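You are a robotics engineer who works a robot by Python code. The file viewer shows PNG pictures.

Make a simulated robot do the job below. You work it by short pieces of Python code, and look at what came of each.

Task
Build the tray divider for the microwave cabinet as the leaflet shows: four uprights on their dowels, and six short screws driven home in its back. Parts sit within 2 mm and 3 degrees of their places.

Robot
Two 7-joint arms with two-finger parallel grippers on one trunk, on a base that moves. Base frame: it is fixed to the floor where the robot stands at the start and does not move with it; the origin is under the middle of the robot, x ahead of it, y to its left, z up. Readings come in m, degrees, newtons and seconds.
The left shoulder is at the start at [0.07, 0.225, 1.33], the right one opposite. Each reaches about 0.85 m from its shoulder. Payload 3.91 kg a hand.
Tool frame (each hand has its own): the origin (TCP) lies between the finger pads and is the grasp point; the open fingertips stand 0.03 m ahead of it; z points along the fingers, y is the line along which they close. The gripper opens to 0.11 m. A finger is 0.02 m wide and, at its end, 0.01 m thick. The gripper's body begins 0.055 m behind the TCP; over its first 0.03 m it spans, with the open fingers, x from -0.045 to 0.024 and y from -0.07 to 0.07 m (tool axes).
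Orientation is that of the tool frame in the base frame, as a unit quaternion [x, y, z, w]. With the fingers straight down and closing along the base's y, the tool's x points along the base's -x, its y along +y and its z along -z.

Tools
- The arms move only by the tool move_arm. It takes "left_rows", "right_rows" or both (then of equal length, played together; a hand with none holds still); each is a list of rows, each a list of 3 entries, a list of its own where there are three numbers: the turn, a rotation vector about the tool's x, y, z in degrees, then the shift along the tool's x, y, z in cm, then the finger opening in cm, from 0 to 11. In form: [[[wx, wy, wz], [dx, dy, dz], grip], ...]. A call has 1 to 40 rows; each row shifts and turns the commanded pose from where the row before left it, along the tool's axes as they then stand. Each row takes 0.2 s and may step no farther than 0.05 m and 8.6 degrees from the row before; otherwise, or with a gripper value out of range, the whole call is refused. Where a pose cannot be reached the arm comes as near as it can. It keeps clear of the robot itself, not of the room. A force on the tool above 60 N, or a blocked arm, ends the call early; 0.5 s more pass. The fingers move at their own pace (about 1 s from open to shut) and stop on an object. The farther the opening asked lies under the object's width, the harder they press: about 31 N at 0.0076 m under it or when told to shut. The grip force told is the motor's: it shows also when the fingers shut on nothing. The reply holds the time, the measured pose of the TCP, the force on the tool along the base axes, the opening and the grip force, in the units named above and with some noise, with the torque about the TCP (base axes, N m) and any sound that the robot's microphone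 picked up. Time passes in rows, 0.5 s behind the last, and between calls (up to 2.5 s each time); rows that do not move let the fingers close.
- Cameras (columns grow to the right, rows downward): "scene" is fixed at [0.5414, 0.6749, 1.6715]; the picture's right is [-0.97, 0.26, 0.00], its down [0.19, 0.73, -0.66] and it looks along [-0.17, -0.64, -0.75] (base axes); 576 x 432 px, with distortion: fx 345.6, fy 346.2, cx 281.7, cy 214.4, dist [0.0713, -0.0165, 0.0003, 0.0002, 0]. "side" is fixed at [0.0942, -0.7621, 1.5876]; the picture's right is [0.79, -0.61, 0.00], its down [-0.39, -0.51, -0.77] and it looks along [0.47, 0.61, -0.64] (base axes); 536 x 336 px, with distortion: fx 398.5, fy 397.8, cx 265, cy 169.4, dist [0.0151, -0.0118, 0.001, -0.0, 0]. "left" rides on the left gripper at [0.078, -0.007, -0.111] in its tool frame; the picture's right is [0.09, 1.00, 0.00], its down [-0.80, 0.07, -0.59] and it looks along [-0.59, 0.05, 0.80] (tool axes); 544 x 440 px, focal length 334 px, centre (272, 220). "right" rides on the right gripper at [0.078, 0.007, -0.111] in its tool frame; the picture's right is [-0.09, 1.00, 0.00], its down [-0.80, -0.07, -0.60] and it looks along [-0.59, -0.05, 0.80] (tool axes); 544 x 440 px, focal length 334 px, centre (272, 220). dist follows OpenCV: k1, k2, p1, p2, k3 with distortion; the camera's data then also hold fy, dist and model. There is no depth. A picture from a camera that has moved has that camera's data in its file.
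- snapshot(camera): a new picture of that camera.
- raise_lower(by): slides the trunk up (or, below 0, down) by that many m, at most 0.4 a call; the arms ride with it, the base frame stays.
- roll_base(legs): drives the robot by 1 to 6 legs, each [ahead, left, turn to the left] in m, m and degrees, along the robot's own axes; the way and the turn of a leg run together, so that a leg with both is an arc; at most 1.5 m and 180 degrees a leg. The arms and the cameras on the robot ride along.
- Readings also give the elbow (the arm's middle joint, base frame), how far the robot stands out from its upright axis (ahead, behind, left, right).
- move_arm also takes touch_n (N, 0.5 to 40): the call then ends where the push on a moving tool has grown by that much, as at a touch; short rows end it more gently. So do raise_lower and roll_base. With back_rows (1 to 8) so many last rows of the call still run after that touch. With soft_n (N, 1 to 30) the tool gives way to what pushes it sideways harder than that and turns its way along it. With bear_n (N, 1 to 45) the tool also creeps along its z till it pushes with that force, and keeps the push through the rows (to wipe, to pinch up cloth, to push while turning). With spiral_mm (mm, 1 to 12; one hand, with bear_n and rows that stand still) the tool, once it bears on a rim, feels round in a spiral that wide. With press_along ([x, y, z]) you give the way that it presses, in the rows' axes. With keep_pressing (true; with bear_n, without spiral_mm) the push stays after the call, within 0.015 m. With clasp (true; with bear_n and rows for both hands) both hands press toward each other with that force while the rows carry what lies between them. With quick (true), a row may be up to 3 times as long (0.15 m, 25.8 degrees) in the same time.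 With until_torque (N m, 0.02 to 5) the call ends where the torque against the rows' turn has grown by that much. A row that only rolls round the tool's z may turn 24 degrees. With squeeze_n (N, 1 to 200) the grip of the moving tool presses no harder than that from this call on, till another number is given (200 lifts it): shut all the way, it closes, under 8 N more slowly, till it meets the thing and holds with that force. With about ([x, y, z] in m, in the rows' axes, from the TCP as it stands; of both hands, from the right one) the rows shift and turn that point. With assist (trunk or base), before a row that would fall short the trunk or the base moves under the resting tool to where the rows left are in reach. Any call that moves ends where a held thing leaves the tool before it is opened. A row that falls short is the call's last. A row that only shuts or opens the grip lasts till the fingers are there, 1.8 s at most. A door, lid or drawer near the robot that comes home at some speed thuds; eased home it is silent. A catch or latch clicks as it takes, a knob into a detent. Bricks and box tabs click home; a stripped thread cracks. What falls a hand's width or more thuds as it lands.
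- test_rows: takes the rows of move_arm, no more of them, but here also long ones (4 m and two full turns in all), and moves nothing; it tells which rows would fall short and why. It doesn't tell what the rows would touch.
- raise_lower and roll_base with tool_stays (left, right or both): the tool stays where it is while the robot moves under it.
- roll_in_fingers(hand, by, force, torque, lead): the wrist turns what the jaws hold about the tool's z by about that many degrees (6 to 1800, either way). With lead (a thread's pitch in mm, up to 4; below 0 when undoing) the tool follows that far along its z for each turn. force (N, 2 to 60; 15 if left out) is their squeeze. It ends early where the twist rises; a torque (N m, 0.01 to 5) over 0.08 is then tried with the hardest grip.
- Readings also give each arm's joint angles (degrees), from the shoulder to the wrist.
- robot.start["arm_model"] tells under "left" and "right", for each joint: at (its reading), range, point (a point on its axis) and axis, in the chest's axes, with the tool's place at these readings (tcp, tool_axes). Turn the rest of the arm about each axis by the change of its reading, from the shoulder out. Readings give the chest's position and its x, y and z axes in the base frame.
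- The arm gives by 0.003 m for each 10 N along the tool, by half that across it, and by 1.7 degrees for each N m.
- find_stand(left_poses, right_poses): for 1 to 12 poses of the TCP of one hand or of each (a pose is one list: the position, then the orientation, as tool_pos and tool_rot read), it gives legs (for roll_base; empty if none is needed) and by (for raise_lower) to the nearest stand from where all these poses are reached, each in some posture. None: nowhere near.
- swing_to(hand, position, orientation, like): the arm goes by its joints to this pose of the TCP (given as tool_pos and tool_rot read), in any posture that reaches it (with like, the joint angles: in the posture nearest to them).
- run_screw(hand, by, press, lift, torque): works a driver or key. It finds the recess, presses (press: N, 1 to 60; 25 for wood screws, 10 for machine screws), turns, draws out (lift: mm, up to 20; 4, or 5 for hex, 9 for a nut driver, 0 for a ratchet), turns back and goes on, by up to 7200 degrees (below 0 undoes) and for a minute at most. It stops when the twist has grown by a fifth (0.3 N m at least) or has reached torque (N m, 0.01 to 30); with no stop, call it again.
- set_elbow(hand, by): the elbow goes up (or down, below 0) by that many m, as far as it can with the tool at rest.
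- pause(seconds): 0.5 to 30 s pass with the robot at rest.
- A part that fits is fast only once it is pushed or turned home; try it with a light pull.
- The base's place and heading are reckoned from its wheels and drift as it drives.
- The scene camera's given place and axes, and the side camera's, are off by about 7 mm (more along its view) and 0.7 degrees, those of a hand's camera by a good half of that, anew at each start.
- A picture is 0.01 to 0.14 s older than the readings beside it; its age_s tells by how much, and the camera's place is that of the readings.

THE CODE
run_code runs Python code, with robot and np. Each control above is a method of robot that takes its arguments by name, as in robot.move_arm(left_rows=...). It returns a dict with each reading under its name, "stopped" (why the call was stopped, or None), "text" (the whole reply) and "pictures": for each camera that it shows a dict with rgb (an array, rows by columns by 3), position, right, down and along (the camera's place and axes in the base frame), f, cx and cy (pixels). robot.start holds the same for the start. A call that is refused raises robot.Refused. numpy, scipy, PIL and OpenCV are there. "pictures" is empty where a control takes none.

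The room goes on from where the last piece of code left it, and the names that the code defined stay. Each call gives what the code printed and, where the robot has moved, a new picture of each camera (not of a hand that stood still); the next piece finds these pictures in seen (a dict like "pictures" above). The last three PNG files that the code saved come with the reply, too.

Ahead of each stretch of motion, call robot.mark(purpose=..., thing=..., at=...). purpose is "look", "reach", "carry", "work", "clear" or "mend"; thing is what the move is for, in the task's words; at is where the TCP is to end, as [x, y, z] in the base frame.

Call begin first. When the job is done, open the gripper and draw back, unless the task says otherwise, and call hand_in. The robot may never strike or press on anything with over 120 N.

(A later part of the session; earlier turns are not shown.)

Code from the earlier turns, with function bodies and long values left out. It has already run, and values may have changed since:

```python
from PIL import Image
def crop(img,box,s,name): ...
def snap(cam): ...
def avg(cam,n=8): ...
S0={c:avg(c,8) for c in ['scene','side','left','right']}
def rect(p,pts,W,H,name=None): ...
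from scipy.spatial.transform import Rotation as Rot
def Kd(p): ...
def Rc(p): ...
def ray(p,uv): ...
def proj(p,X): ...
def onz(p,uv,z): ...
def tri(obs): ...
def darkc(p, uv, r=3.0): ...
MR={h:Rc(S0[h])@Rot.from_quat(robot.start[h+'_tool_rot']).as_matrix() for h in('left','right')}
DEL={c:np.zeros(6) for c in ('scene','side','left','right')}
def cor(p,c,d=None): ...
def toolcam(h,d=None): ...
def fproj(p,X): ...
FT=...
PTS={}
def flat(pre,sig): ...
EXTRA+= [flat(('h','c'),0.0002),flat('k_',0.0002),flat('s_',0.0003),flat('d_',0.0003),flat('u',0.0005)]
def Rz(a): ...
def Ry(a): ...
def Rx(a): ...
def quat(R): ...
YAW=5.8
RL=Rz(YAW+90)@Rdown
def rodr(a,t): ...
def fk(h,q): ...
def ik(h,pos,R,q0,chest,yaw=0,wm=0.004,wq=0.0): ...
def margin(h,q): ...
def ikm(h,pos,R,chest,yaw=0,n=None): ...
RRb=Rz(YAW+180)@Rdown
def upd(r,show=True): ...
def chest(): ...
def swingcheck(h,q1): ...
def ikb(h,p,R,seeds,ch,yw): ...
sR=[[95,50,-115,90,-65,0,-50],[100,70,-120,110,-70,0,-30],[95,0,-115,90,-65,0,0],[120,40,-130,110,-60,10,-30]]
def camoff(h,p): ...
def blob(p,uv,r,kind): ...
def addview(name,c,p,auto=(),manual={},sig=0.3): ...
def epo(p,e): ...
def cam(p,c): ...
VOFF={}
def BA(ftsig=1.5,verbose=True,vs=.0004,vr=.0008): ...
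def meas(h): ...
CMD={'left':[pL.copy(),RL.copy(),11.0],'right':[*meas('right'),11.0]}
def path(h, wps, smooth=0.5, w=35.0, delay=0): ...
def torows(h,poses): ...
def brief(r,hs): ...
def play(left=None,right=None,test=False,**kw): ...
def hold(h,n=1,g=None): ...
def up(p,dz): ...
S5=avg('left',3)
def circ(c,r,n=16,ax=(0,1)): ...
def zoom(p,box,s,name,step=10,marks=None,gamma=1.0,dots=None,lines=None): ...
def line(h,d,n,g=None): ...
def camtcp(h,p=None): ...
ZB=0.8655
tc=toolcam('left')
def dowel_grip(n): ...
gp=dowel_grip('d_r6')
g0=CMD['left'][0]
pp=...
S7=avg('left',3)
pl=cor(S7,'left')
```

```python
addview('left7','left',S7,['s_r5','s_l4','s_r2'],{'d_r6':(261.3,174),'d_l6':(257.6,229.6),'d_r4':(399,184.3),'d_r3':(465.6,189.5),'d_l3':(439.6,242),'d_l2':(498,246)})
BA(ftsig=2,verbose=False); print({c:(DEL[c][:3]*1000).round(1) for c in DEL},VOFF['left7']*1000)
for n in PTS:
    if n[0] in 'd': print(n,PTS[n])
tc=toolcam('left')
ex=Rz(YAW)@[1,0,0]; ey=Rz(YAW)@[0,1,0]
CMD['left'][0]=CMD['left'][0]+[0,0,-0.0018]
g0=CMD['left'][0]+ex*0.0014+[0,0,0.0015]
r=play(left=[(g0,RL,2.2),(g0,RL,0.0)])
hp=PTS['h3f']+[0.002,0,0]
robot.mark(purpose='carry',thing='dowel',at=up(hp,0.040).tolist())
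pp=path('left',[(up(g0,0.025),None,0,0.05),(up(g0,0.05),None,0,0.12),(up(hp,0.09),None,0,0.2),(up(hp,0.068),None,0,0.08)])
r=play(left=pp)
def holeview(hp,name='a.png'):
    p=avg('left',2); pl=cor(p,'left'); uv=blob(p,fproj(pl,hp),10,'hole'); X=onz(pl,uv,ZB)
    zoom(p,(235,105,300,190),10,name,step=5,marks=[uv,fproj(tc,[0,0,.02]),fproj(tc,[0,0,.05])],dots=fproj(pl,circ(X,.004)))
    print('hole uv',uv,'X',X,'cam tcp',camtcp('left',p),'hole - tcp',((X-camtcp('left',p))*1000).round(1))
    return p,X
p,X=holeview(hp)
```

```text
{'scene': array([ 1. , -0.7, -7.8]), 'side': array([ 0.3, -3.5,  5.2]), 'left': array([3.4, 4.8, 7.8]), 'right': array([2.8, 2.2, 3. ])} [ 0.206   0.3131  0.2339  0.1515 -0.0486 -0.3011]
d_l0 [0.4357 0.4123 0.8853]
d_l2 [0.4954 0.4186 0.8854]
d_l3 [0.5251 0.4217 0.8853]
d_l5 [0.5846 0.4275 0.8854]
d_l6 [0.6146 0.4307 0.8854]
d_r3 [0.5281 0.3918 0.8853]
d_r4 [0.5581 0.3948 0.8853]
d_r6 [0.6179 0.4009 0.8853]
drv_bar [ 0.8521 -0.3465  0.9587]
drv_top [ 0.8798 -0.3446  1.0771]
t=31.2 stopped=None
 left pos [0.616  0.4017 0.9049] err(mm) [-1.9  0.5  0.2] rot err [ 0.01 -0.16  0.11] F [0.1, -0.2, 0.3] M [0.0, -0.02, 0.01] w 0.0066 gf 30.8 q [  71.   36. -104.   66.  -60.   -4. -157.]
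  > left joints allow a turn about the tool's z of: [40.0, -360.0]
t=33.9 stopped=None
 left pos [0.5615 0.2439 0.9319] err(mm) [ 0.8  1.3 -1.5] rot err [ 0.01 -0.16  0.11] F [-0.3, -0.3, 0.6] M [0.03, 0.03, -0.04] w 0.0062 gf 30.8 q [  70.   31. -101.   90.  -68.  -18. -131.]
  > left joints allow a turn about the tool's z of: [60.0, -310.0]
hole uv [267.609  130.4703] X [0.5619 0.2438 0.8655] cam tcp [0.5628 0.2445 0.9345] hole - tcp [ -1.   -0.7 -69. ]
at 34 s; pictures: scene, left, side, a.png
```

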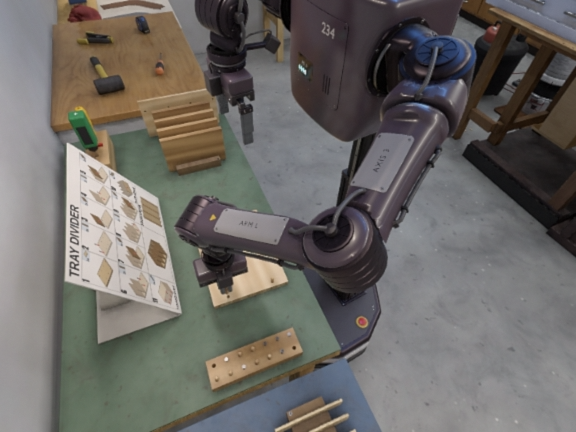

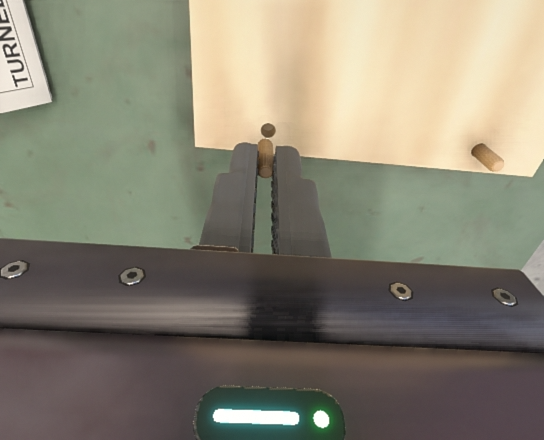

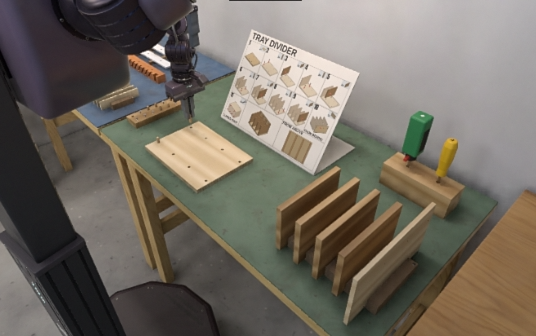

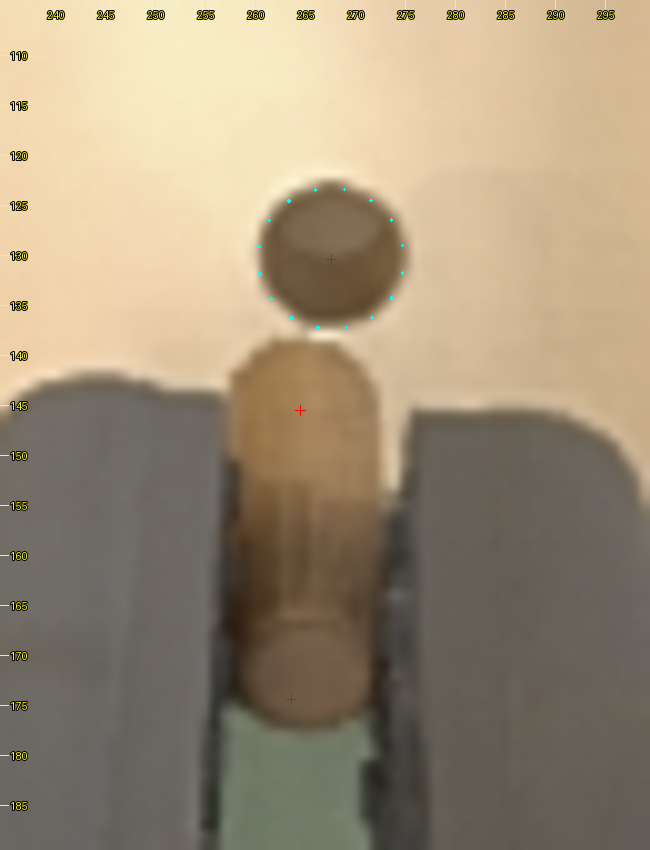

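```python
def insert(p,X,tipuv=(265,145.2)):
    tip=onz(tc,np.array(tipuv,float),0.05); R=Rc(p).T@MR['left']; T=camtcp('left',p)+R@tip
    d=X-T; print('correction mm',(d*1000).round(1))
    g0=CMD['left'][0]; g1=g0+[d[0],d[1],d[2]+0.006]
    robot.mark(purpose='work',thing='dowel',at=up(g1,-0.016).tolist())
    ps=[(g0+(g1-g0)*t,RL,0.0) for t in (0.25,0.62,1.0)]+[(up(g1,-z*0.001),RL,0.0) for z in (3,6,9,12,14,16,18,20,22,23.5)]
    r=play(left=ps,touch_n=14)
    z=(meas('left')[0][2]+camtcp('left')[2]-0.001)/2
    print('tcp over board %.1f mm (home at about 40-41)'%((z-ZB)*1000))
    return z-ZB
dep=insert(p,X)
zoom(snap('left'),(235,115,300,190),10,'a.png',step=5)
```

```text
correction mm [ -1.   -0.5 -19. ]
t=36.1 stopped=stopped in row 8 (left hand): the force on the tool changed by as much as was asked; the commanded pose now lies on the row's line, as far along as the tool got
 left pos [0.5594 0.2416 0.9151] err(mm) [-0.3 -0.5 18.2] rot err [ 0.01 -0.16  0.04] F [0.5, 0.1, 0.5] M [0.02, 0.0, 0.0] w 0.0062 gf 30.7 q [  68.   30. -102.   88.  -65.  -18. -132.]
  > left joints allow a turn about the tool's z of: [60.0, -320.0]
  > stopped in row 8 (left hand): the force on the tool changed by as much as was asked; the commanded pose now lies on the row's line, as far along as the tool got
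tcp over board 49.8 mm (home at about 40-41)
at 36 s; pictures: scene, left, side, a.png
```

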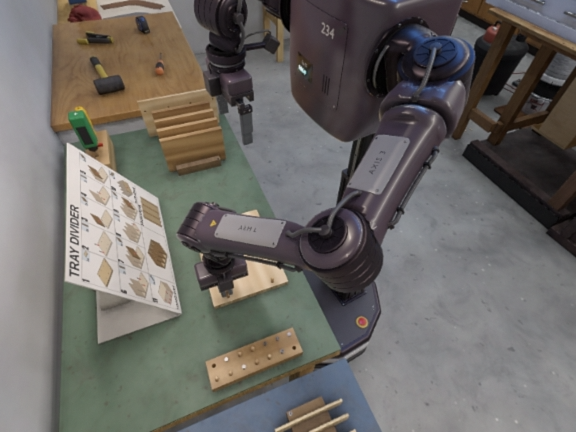

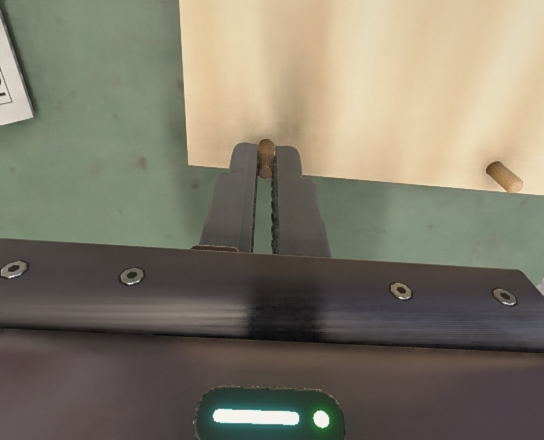

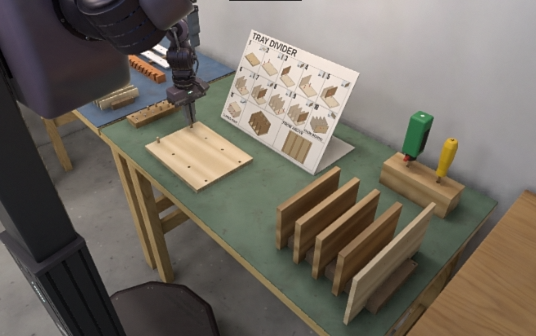

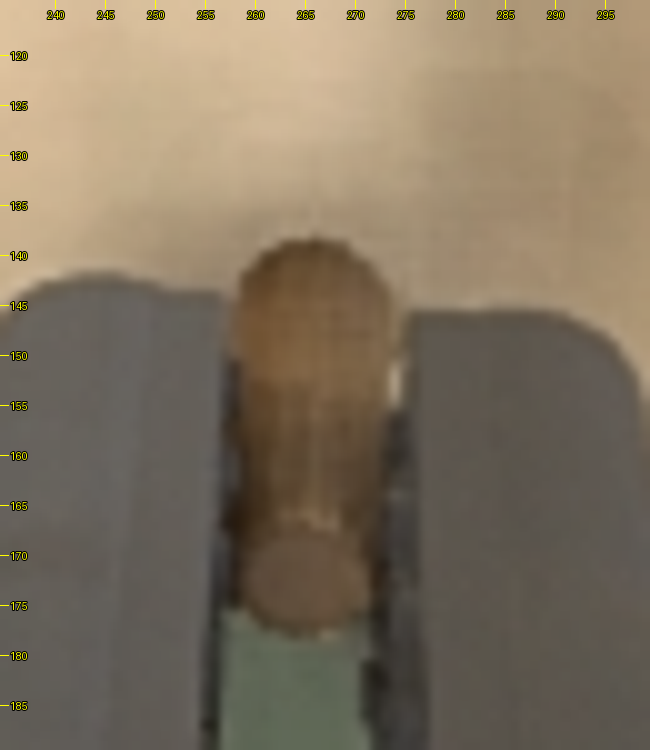

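```python
r=play(left=hold('left',3),bear_n=17,spiral_mm=2)
z=(meas('left')[0][2]+camtcp('left')[2]-0.001)/2; print((z-ZB)*1000)
zoom(snap('left'),(235,115,300,190),10,'a.png',step=5)
```

```text
t=53.0 stopped=None
 left pos [0.5595 0.2426 0.9134] err(mm) [ 0.1  1.  -1.7] rot err [-0.17  0.15  1.06] F [-0.9, -0.9, 6.9] M [-0.12, 0.04, -0.04] w 0.0062 gf 31.2 q [  67.   30. -102.   87.  -65.  -18. -132.]
  > left joints allow a turn about the tool's z of: [60.0, -320.0]
  > the left tool went since the first touch: [-0.0002, 0.0004, -0.0026]
46.457053972163706
at 53 s; pictures: scene, side, a.png
```

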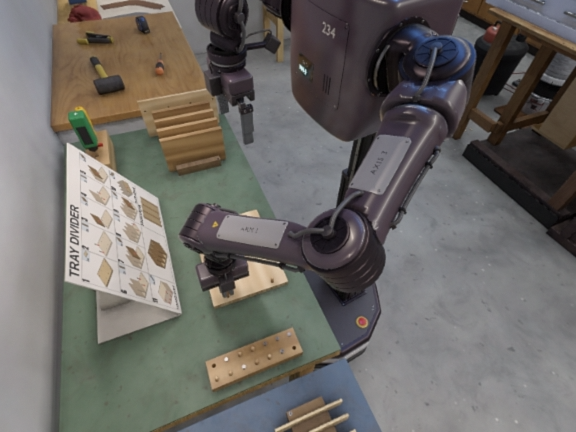

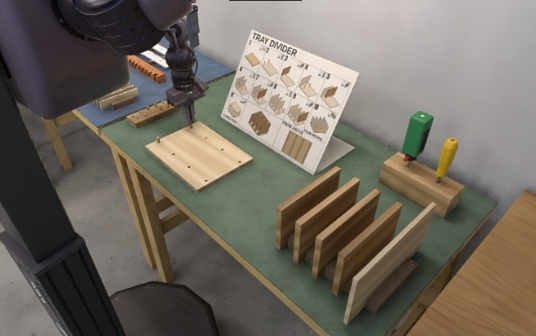

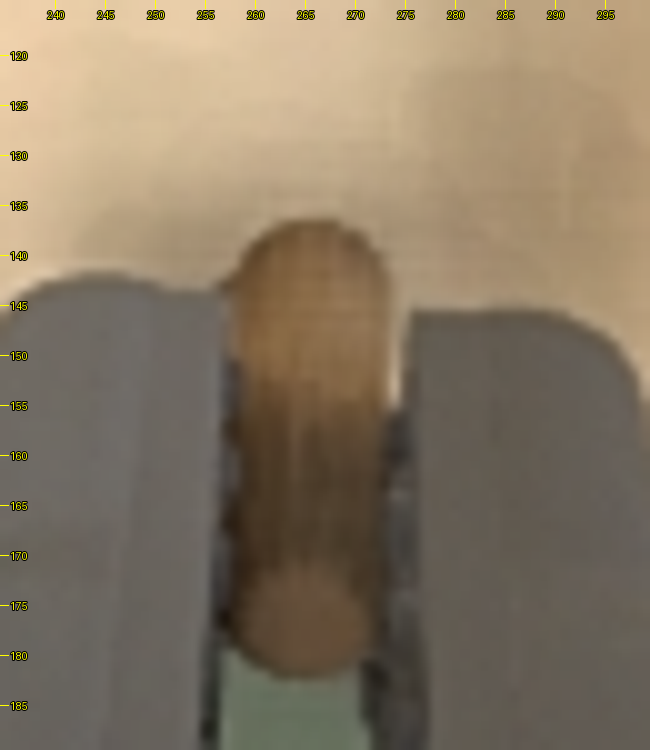

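```python
S8=avg('left',4)
def edgefit(p,a,b,n=25,w=4,ch=None):
    # subpixel edge points between pixels a and b
    from scipy.ndimage import map_coordinates, gaussian_filter1d
    f=p['f32'] if 'f32' in p else p['rgb'].astype(np.float32)
    g=f[...,0] if ch is None else ch(f)
    a=np.array(a,float);b=np.array(b,float); t=(b-a)/np.linalg.norm(b-a); nn=np.array([-t[1],t[0]]); s=np.arange(-w,w+.01,.25); out=[]
    for u in np.linspace(0,1,n):
        c=a+(b-a)*u; pr=np.mean([map_coordinates(g,[(c[1]+k*t[1])+s*nn[1],(c[0]+k*t[0])+s*nn[0]],order=1) for k in(-1,0,1)],0)
        d=np.abs(gaussian_filter1d(pr,2,order=1,mode='nearest')); i=np.argmax(d); m=np.clip(d-0.5*d[i],0,None)*(np.abs(s-s[i])<2)
        out.append(c+nn*(m*s).sum()/(m.sum()+1e-9))
    return np.array(out)
def fitline(P):
    P=np.array(P); keep=np.ones(len(P),bool)
    for it in range(3):
        c=P[keep].mean(0); t=np.linalg.svd(P[keep]-c)[2][0]; r=np.linalg.norm((P-c)-np.outer((P-c)@t,t),axis=1); keep=r<=max(2.5*np.median(r),1e-9)
    return c,t
def isect(l1,l2):
    s=np.linalg.solve(np.c_[l1[1][:2],-l2[1][:2]],(l2[0]-l1[0])[:2]); return l1[0]+l1[1]*s[0]
def corner(p,c,e1,e2,z):
    pl=cor(p,c); l1=fitline(onz(pl,edgefit(p,*e1),z)); l2=fitline(onz(pl,edgefit(p,*e2),z))
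    return isect(l1,l2),np.degrees(np.arctan2(l1[1][1],l1[1][0]))%90,np.degrees(np.arctan2(l2[1][1],l2[1][0]))%90
c_h=corner(p,'left',((189.5,10),(194,140)),((310,158),(460,170)),ZB); print('hover',c_h,X,X-c_h[0])
Image.fromarray(S8['rgb']).resize((1088,880),Image.BICUBIC).save('a.png')
```

```text
hover (array([0.6008, 0.2607, 0.8655]), np.float64(5.1149048873286205), np.float64(5.304369788483882)) [0.5619 0.2438 0.8655] [-0.0389 -0.0169 -0.    ]
at 53 s; pictures: a.png
```

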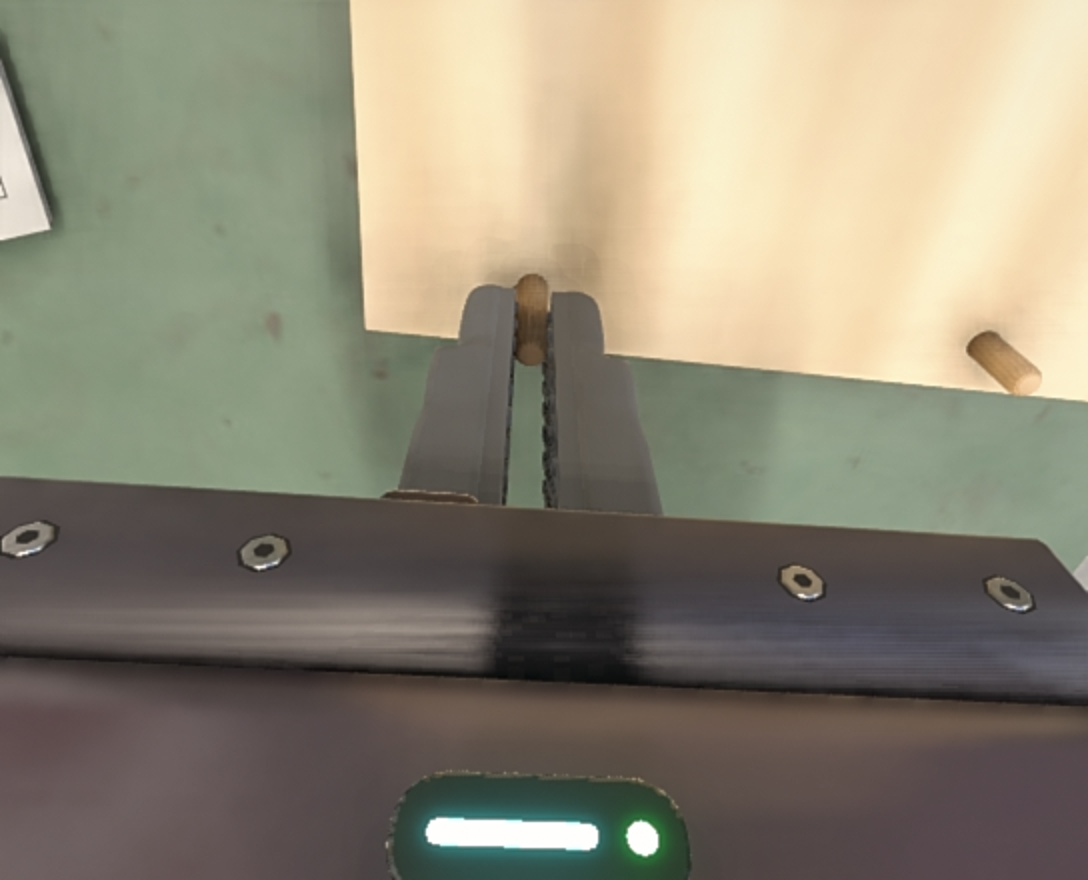

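```python
c_n=corner(S8,'left',((175,10),(182.5,158)),((310,177),(470,193)),ZB); print('now',c_n)
Xn=c_n[0]+(X-c_h[0]); pl=cor(S8,'left'); T=camtcp('left',S8); Rt=Rc(S8).T@MR['left']
print('hole now',Xn,'in tool',Rt.T@(Xn-T)*1000)
zoom(S8,(245,125,290,190),16,'a.png',step=5,dots=fproj(pl,circ(Xn,.004,24)),gamma=0.8)
zoom(S8,(245,125,290,190),16,'b.png',step=5,gamma=1.6)
```

```text
now (array([0.5983, 0.2596, 0.8655]), np.float64(5.052907463131689), np.float64(5.155148631765314))
hole now [0.5593 0.2426 0.8655] in tool [ 0.369  -0.4518 46.016 ]
at 53 s; pictures: a.png, b.png
```

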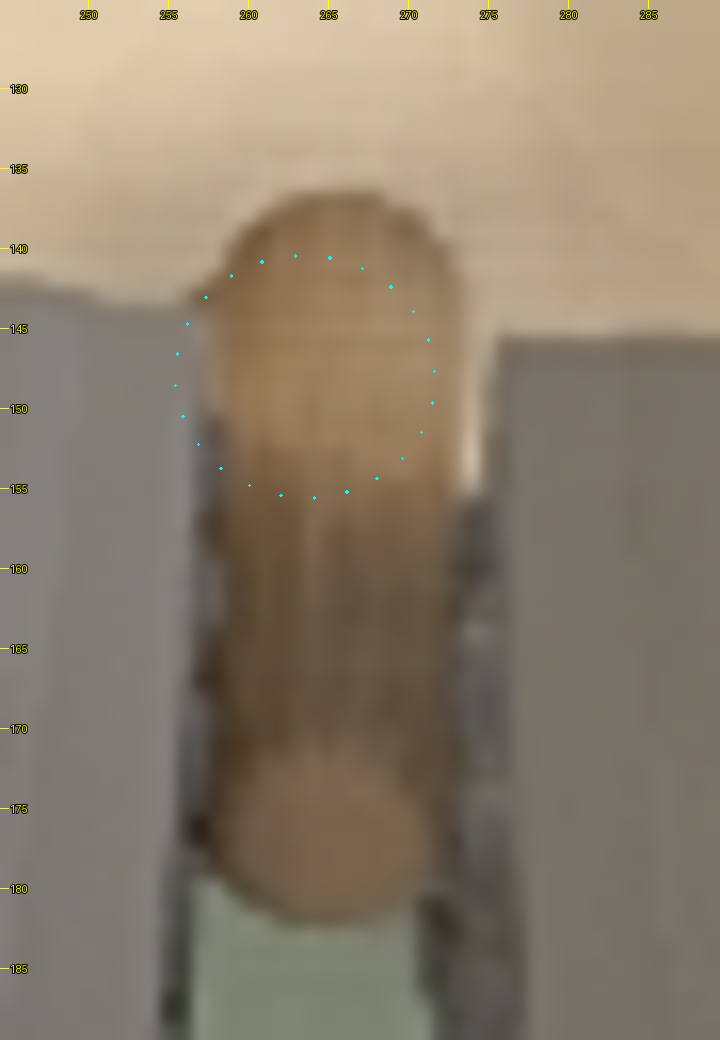

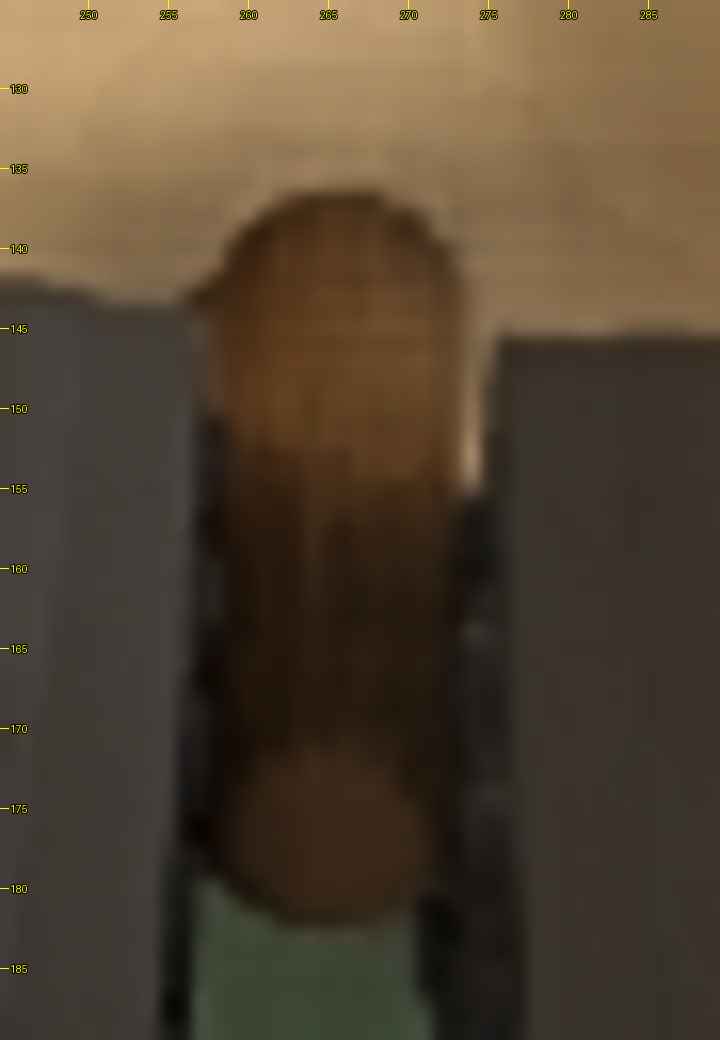

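```python
tip=onz(tc,np.array([266,143.7]),0.0465); top=onz(tc,np.array([264.8,176.5]),0.0166); ax=(tip-top)/np.linalg.norm(tip-top); print(tip,top,np.degrees(np.arcsin(ax[0])))
tipw=T+Rt@tip; print('tip-hole',(tipw-Xn)*1000)
robot.mark(purpose='mend',thing='dowel',at=up(Xn,0.038).tolist())
a=np.degrees(np.arcsin(ax[0]))
p0,R0=meas('left'); p0=(p0+T-[0,0,.001])/2
CMD['left'][0]=p0+[0,0,-0.0022]; CMD['left'][1]=RL.copy()
R1=RL@Ry(-a)
tip_now=p0+RL@tip
tip_tgt=tip_now+(Xn-tipw)*[1,1,0]+[0,0,0.004]
pp=path('left',[(up(p0,0.003),RL,0,0.02),(tip_tgt-R1@tip,R1,0,0.02)],smooth=0.3,w=15)
r=play(left=pp)
S9=avg('left',4)
Image.fromarray(S9['rgb']).resize((1088,880),Image.BICUBIC).save('a.png')
zoom(S9,(245,120,290,190),14,'b.png',step=5)
```

```text
[0.0026 0.0006 0.0465] [0.0009 0.0005 0.0166] 3.1822086418739555
tip-hole [-0.7576 -2.3294 -0.4765]
t=54.2 stopped=None
 left pos [0.5606 0.2431 0.9145] err(mm) [ 0.4  0.5 -1.5] rot err [-0.1  -0.01  0.36] F [0.3, -0.6, -0.2] M [-0.03, 0.03, 0.01] w 0.0062 gf 30.3 q [  68.   28. -102.   86.  -68.  -20. -130.]
  > left joints allow a turn about the tool's z of: [60.0, -310.0]
at 54 s; pictures: scene, left, side, a.png, b.png
```

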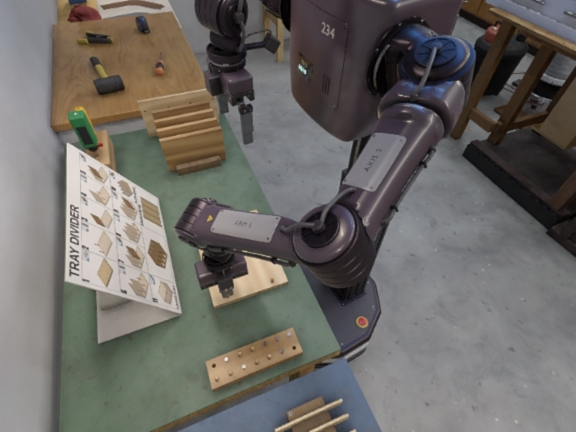

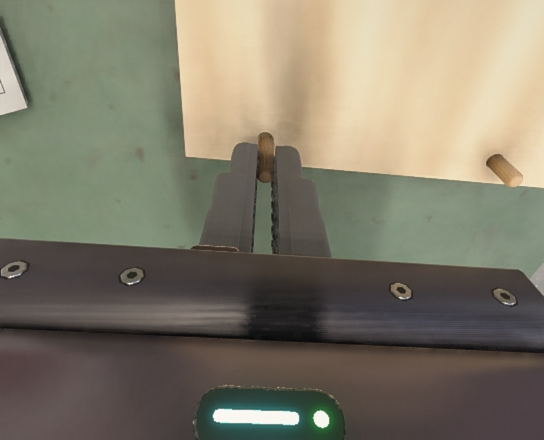

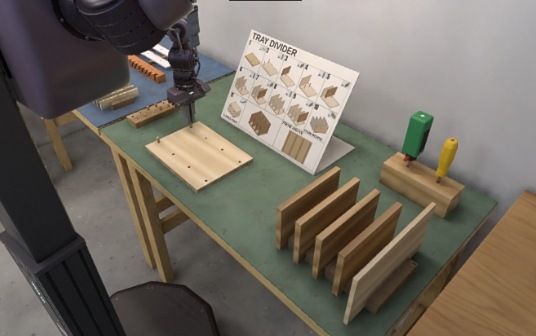

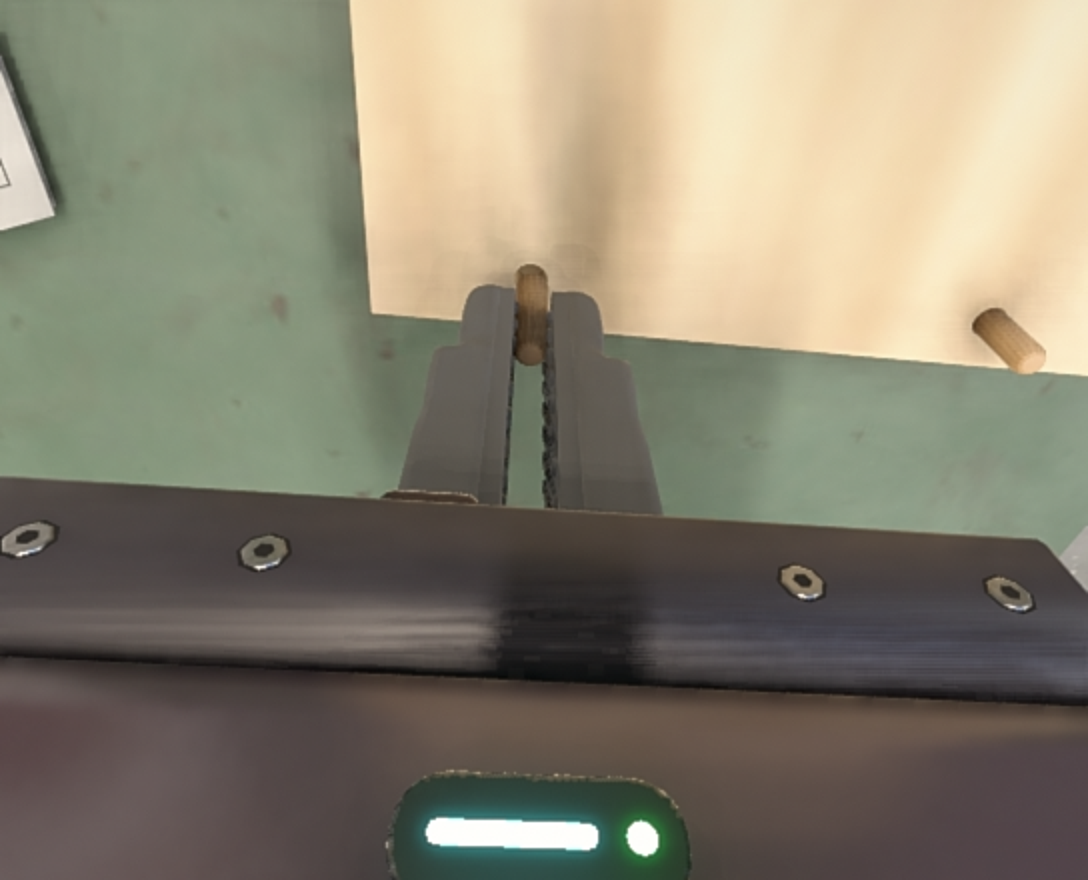

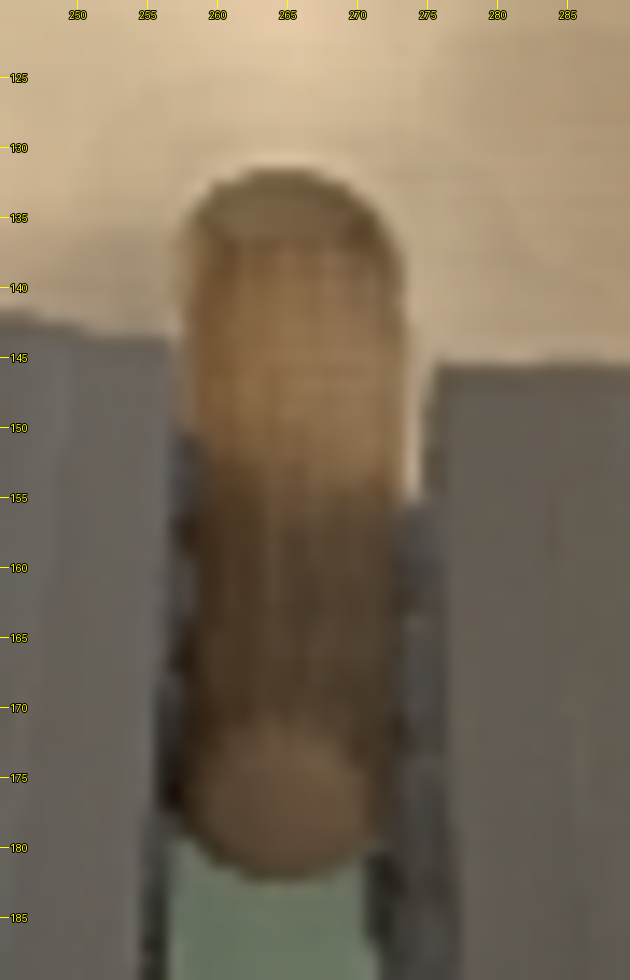

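```python
c9=corner(S9,'left',((175,10),(185,150)),((310,168),(470,182)),ZB); print(c9,camtcp('left',S9))
ims=[]
for q,box in ((p,(465,135,515,180)),(S8,(475,158,525,203)),(S9,(478,147,528,192))):
    ims.append(np.array(zoom(q,box,9,None,step=5)))
Image.fromarray(np.hstack(ims)).save('a.png')
def topc(q,uv):
    f=q['f32']; x,y=uv
    for it in range(5):
        yy,xx=np.mgrid[int(y)-12:int(y)+13,int(x)-12:int(x)+13]; w=f[yy,xx]; g=w[...,0]-w[...,2]; 
    return None
```

```text
(array([0.6002, 0.2601, 0.8655]), np.float64(5.075605001611663), np.float64(5.273521281765454)) [0.5615 0.2441 0.9148]
at 54 s; pictures: a.png
```

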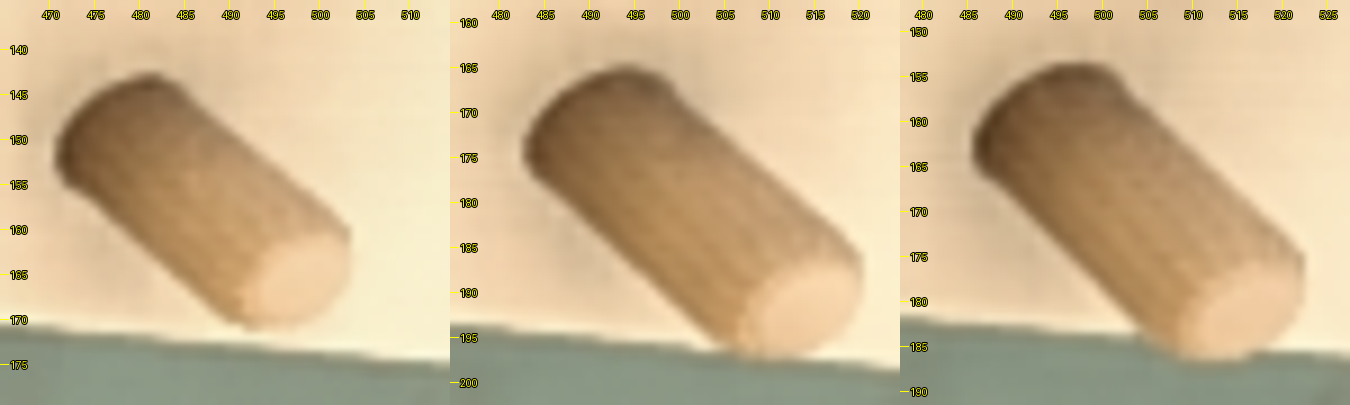

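```python
from scipy.optimize import brentq
def fixz(q,cuv,duv,L=0.1606):
    pl=cor(q,'left')
    f=lambda dz: np.linalg.norm((onz(pl,np.array(cuv),ZB+dz)-onz(pl,np.array(duv),ZB+dz+0.020))[:2])-L
    return brentq(f,-.01,.01)
for q,cc,duv,huv in ((p,c_h,(497.5,165.4),(267.6,130.3)),(S8,c_n,(513.8,191.8),None),(S9,c9,(515.9,180.8),(265.2,139.3))):
    pl=cor(q,'left'); cuv=fproj(pl,cc[0]); dz=fixz(q,cuv,duv); T=camtcp('left',q); Rt=Rc(q).T@MR['left']
    cw=onz(pl,cuv,ZB+dz); hw=cw+(X-c_h[0]) if huv is None else onz(pl,np.array(huv),ZB+dz)
    tp=T+Rt@(tip if q is not p else onz(tc,np.array([265,145.2]),0.051))
    print('dz %.1f'%(dz*1000),'corner',cw,'hole',hw,'hole-tip',((hw-tp)*1000).round(1),'h-c',hw-cw)
```

```text
dz 0.4 corner [0.6007 0.2605 0.8659] hole [0.5619 0.2436 0.8659] hole-tip [ -0.9  -1.1 -17.6] h-c [-0.0388 -0.017   0.    ]
dz -1.2 corner [0.5985 0.2602 0.8643] hole [0.5596 0.2433 0.8643] hole-tip [ 1.   3.  -0.7] h-c [-0.0389 -0.0169 -0.    ]
dz -1.1 corner [0.6004 0.2607 0.8644] hole [0.5615 0.2436 0.8644] hole-tip [ 0.5 -0.4 -3.8] h-c [-0.0389 -0.0171  0.    ]
at 54 s; pictures: none, as the robot has not moved
```

```python
g0,R1,_=CMD['left']; g1=g0+[0.0004,-0.0005,-0.001]
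ps=[(g1,R1,0.0)]+[(up(g1,-z*0.001),R1,0.0) for z in (3,6,8,10,12,14,16,18,19.5)]
r=play(left=ps,touch_n=14)
S10=avg('left',2)
z=(meas('left')[0][2]+camtcp('left')[2]-0.001)/2; print((z-ZB)*1000,'home about 36.5')
zoom(S10,(245,120,290,200),10,'b.png',step=5)
```

```text
t=56.5 stopped=stopped in row 9 (left hand): the force on the tool changed by as much as was asked; the commanded pose now lies on the row's line, as far along as the tool got
 left pos [0.5607 0.2424 0.9036] err(mm) [0.1 0.3 8.1] rot err [-0.1  -0.01  0.36] F [-0.5, 0.6, -1.6] M [0.01, 0.08, -0.03] w 0.0062 gf 31.5 q [  67.   27. -103.   84.  -67.  -20. -131.]
  > left joints allow a turn about the tool's z of: [60.0, -320.0]
  > stopped in row 9 (left hand): the force on the tool changed by as much as was asked; the commanded pose now lies on the row's line, as far along as the tool got
38.002284229311954 home about 36.5
at 57 s; pictures: scene, left, side, b.png
```

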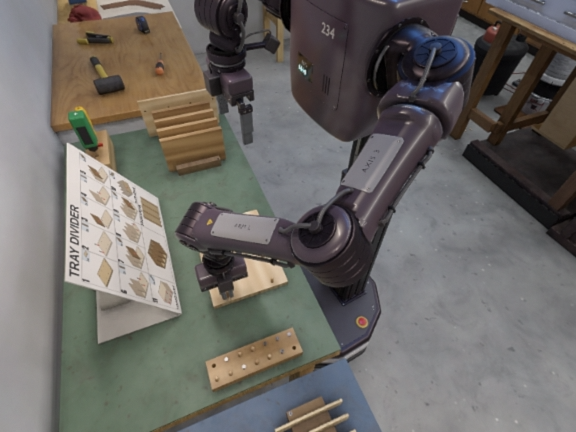

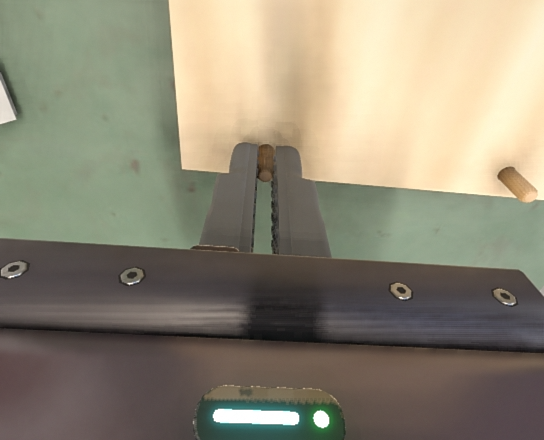

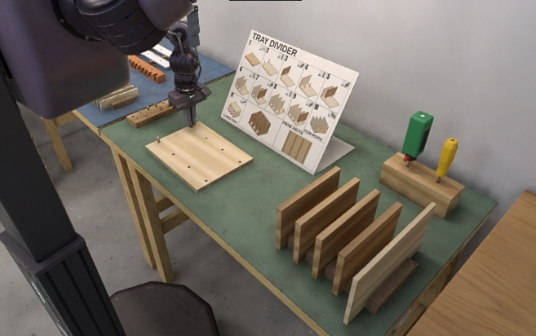

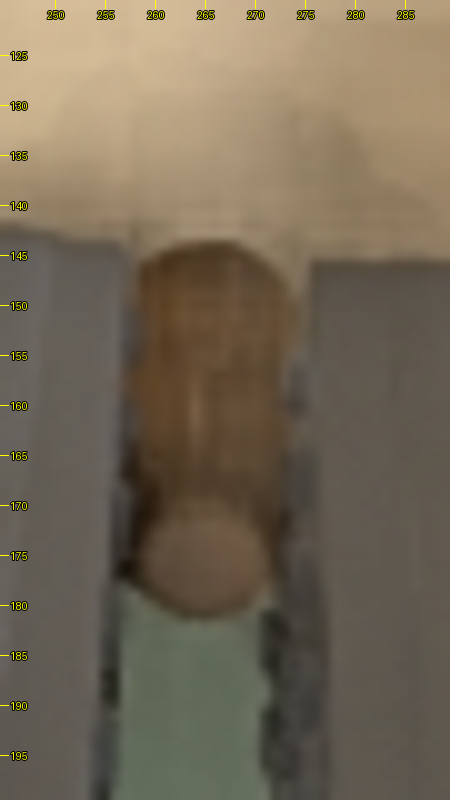

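```python
g0=CMD['left'][0]; CMD['left'][1]=R1
park=np.array([0.51,0.475,0.985])
robot.mark(purpose='clear',thing='dowel',at=park.tolist())
pp=hold('left',1,2.2); r=play(left=pp)
S11=avg('left',2)
pp=path('left',[(up(g0,0.03),R1,2.2,0.08),(up(g0,0.055)+[0,0.02,0],RL,2.2,0.15),(park,RL,2.2,0.22)])
r=play(left=pp)
sd=avg('side',16)
f=sd['f32']; g=np.clip((f-30)*1.9,0,255).astype(np.uint8)
zoom(g,(268,198,365,328),8,'a.png')
zoom(S0['right'],(0,180,110,280),9,'b.png')
zoom(S11,(235,120,300,200),10,'c.png',step=5)
```

```text
t=57.3 stopped=None
 left pos [0.5604 0.2417 0.9048] err(mm) [-0.3 -0.7  1.2] rot err [-0.16 -0.42  0.35] F [-0.5, 0.1, -0.4] M [-0.01, -0.02, 0.0] w 0.0222 gf 0.0 q [  67.   27. -103.   85.  -66.  -20. -131.]
  > left joints allow a turn about the tool's z of: [60.0, -320.0]
t=59.9 stopped=None
 left pos [0.5071 0.4759 0.985 ] err(mm) [-2.9  0.9  0. ] rot err [-0.24 -0.09  0.36] F [0.6, -0.5, -0.1] M [0.0, 0.01, -0.03] w 0.0222 gf 0.1 q [  75.   66.  -99.   95.  -67.   -8. -160.]
  > left joints allow a turn about the tool's z of: [10.0, -340.0]
at 60 s; pictures: scene, left, side, a.png, b.png, c.png
```

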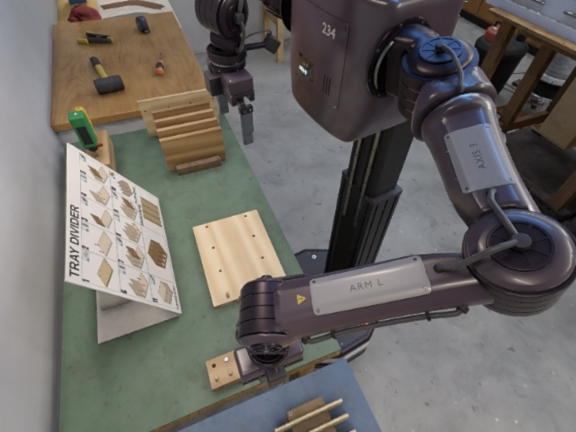

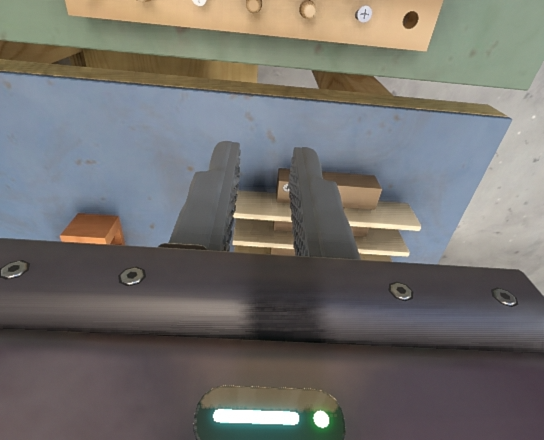

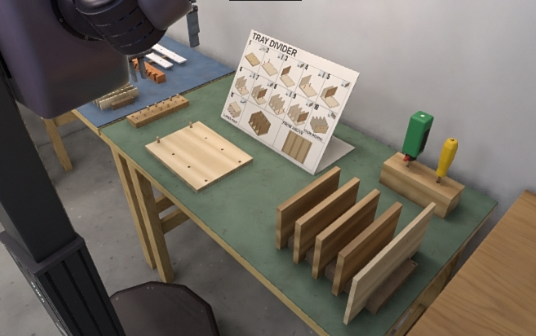

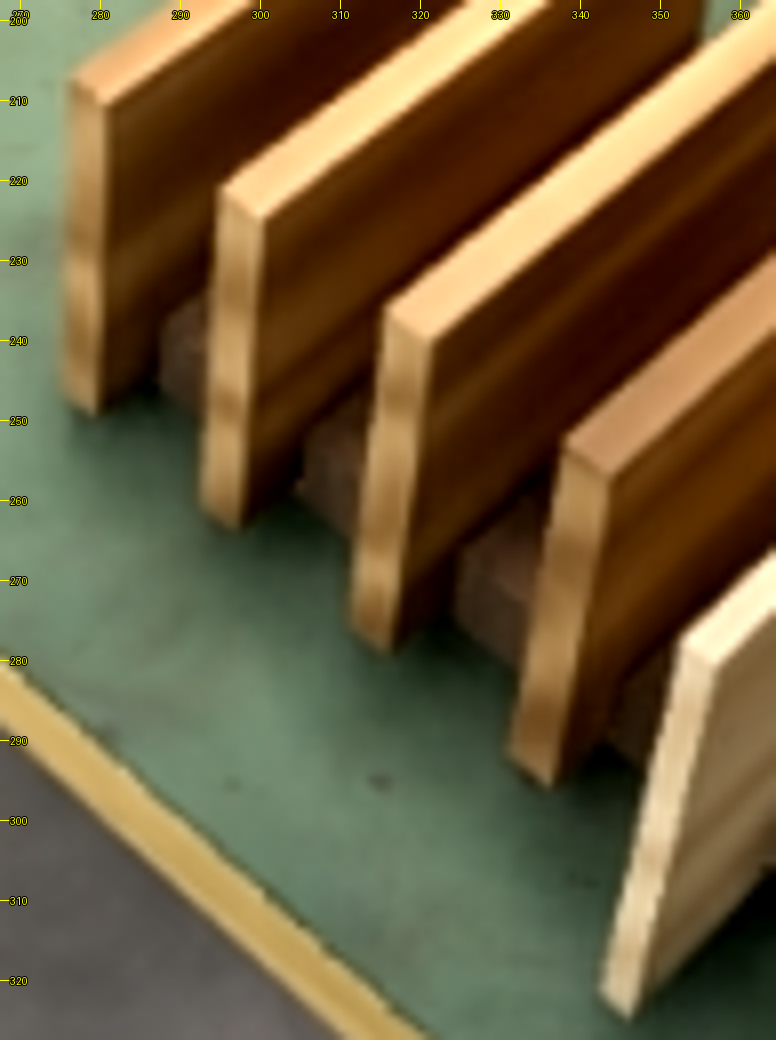

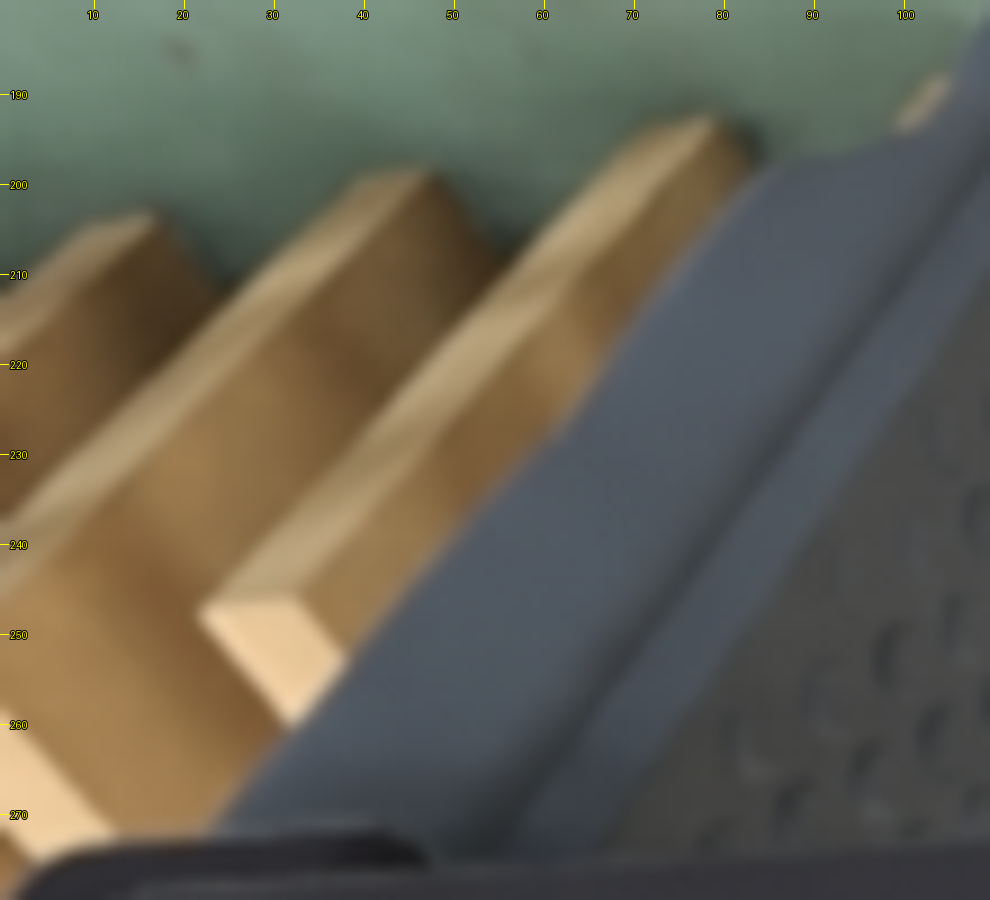

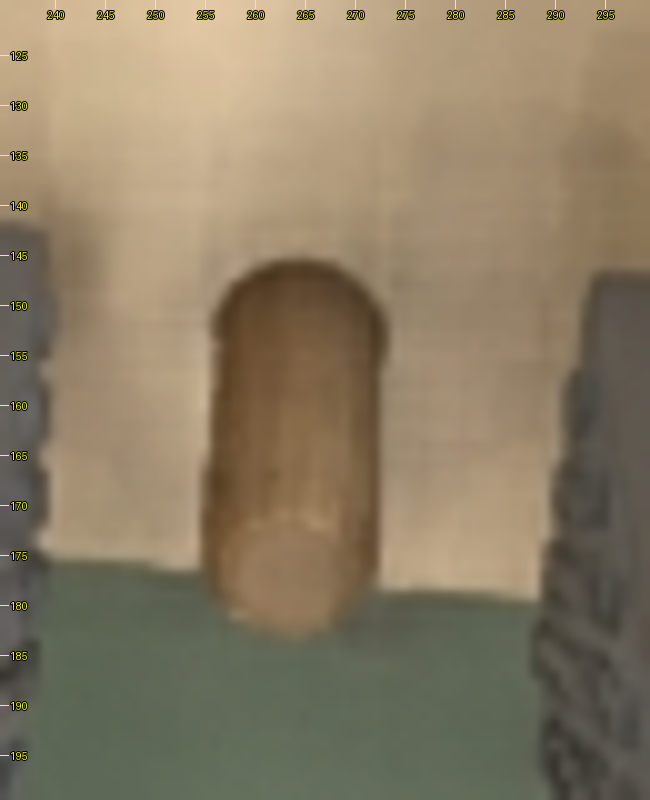

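```python
pl=cor(S11,'left'); b=onz(pl,np.array([264.4,153.3]),ZB)
print([ (h,fproj(pl,up(b,h)).round(1)) for h in (0.019,0.020,0.021,0.022)])
for n in PTS:
    if n[0] in 'ub': print(n,PTS[n])
def sync(h,gain=0.7):
    p,R=meas(h); q=snap(h); pc=camtcp(h,q)-BIAS[h]; Rq=Rc(q).T@MR[h]
    pm=(p+pc)/2; Rm=Rot.from_matrix([R,Rq]).mean().as_matrix()
    CMD[h][0]=CMD[h][0]+gain*(pm-CMD[h][0])
    CMD[h][1]=Rot.from_rotvec(gain*Rot.from_matrix(Rm@CMD[h][1].T).as_rotvec()).as_matrix()@CMD[h][1]
BIAS={'left':np.array([0,0,0.0008]),'right':np.zeros(3)}
sync('left')
ch,yw=chest()
pR=np.array([0.597,-0.296,1.095])
best=ikb('right',pR,RRb,sR+[[60,85,-85,115,-60,-10,-55]],ch,yw); print(best)
for q0 in ([100,70,-120,115,-70,0,-50],[60,85,-85,115,-60,-10,-55],[-10,114,-18,123,-53,5,-49]):
    print(ik('right',pR,RRb,q0,ch,yw,wq=0.002))
```

```text
[(0.019, array([263.5, 174.5])), (0.02, array([263.4, 175.7])), (0.021, array([263.4, 176.9])), (0.022, array([263.3, 178.2]))]
b_lf [ 0.731  -0.4976  1.0023]
b_ln [ 0.464  -0.5249  1.0016]
u0_lf [ 0.6741 -0.28    0.9868]
u0_ln [ 0.4746 -0.3027  0.9869]
u1_lf [ 0.6792 -0.3345  0.9868]
u1_ln [ 0.4812 -0.3532  0.9866]
u2_lf [ 0.6842 -0.3899  0.9868]
u2_ln [ 0.4865 -0.4114  0.9868]
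u3_lf [ 0.6894 -0.4445  0.9867]
u3_ln [ 0.4917 -0.4648  0.9867]
(np.float64(22.887936501427035), array([-14.5474, 116.1435, -11.3857, 121.1121, -54.4275,   8.6294, -47.2877]), array([ 0.4015, -0.4326,  1.5201]))
(array([  92.2334,   90.959 , -100.6924,  117.6198,  -82.6898,   -3.9318,  -55.4904]), np.float64(0.00021697318681591777), array([ 0.3733, -0.4696,  1.3972]))
(array([ 61.1322,  91.0453, -69.9626, 117.7224, -82.1035,  -3.6314, -55.3862]), np.float64(0.00027939274330777996), array([ 0.3735, -0.4695,  1.3999]))
(array([-14.4217, 115.8494, -11.3119, 121.0806, -54.7581,   8.515 , -47.404 ]), np.float64(1.3028700173675301e-05), array([ 0.4011, -0.4334,  1.5189]))
at 60 s; pictures: none, as the robot has not moved
```

```python
pR=np.array([0.615,-0.294,1.06])
qR,e,el=ik('right',pR,RRb,[85,80,-105,112,-68,-8,-55],ch,yw,wq=0.002); print(qR,e,el)
swingcheck('right',qR)
robot.mark(purpose='reach',thing='upright',at=[0.575,-0.298,0.972])
r=upd(robot.swing_to(hand='right',position=pR.tolist(),orientation=quat(RRb),like=qR.tolist()),False)
CMD['right']=[pR.copy(),RRb.copy(),11.0]; brief(r,['right'])
U0=avg('right',4); pr=cor(U0,'right')
zoom(U0,(0,0,544,280),2.5,'a.png',step=20,marks=[fproj(pr,PTS[n]) for n in PTS if n[0] in 'ub'])
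```

```text
[  88.1675   86.4939 -103.3248  111.8443  -76.1235   -5.681   -57.228 ] 0.00010633031316418501 [ 0.395  -0.4621  1.3946]
0.0 [0.4661 0.0561 1.2691] z-axis [ 0.0038  0.0022 -1.    ] elbow [ 0.5494 -0.2239  1.541 ]
0.12 [0.505  0.0481 1.2602] z-axis [-0.0214  0.083  -0.9963] elbow [ 0.5528 -0.2615  1.516 ]
0.25 [0.5441 0.0295 1.2449] z-axis [-0.0274  0.1453 -0.989 ] elbow [ 0.549  -0.2982  1.4907]
0.38 [ 0.5805 -0.0003  1.2231] z-axis [-0.0187  0.1848 -0.9826] elbow [ 0.5381 -0.3333  1.4662]
0.5 [ 0.6109 -0.0411  1.1953] z-axis [-0.0018  0.1985 -0.9801] elbow [ 0.5203 -0.3662  1.4439]
0.62 [ 0.6322 -0.0924  1.1627] z-axis [ 0.0159  0.1852 -0.9826] elbow [ 0.4962 -0.3962  1.4247]
0.75 [ 0.6413 -0.153   1.1275] z-axis [ 0.0266  0.1457 -0.989 ] elbow [ 0.4666 -0.4225  1.4096]
0.88 [ 0.6361 -0.221   1.0922] z-axis [ 0.0233  0.0825 -0.9963] elbow [ 0.4325 -0.4447  1.3994]
1.0 [ 0.615  -0.294   1.0599] z-axis [ 0.0002  0.0002 -1.    ] elbow [ 0.395  -0.4621  1.3946]
t=63.3 stopped=None
 right pos [ 0.6156 -0.2951  1.0619] err(mm) [ 0.6 -1.1  1.9] rot err [ 0.12 -0.11 -0.07] F [-0.4, 0.2, 0.2] M [0.0, -0.01, 0.0] w 0.1099 gf 0.0 q [  86.   87. -100.  113.  -76.   -6.  -57.]
at 63 s; pictures: scene, right, side, a.png
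```

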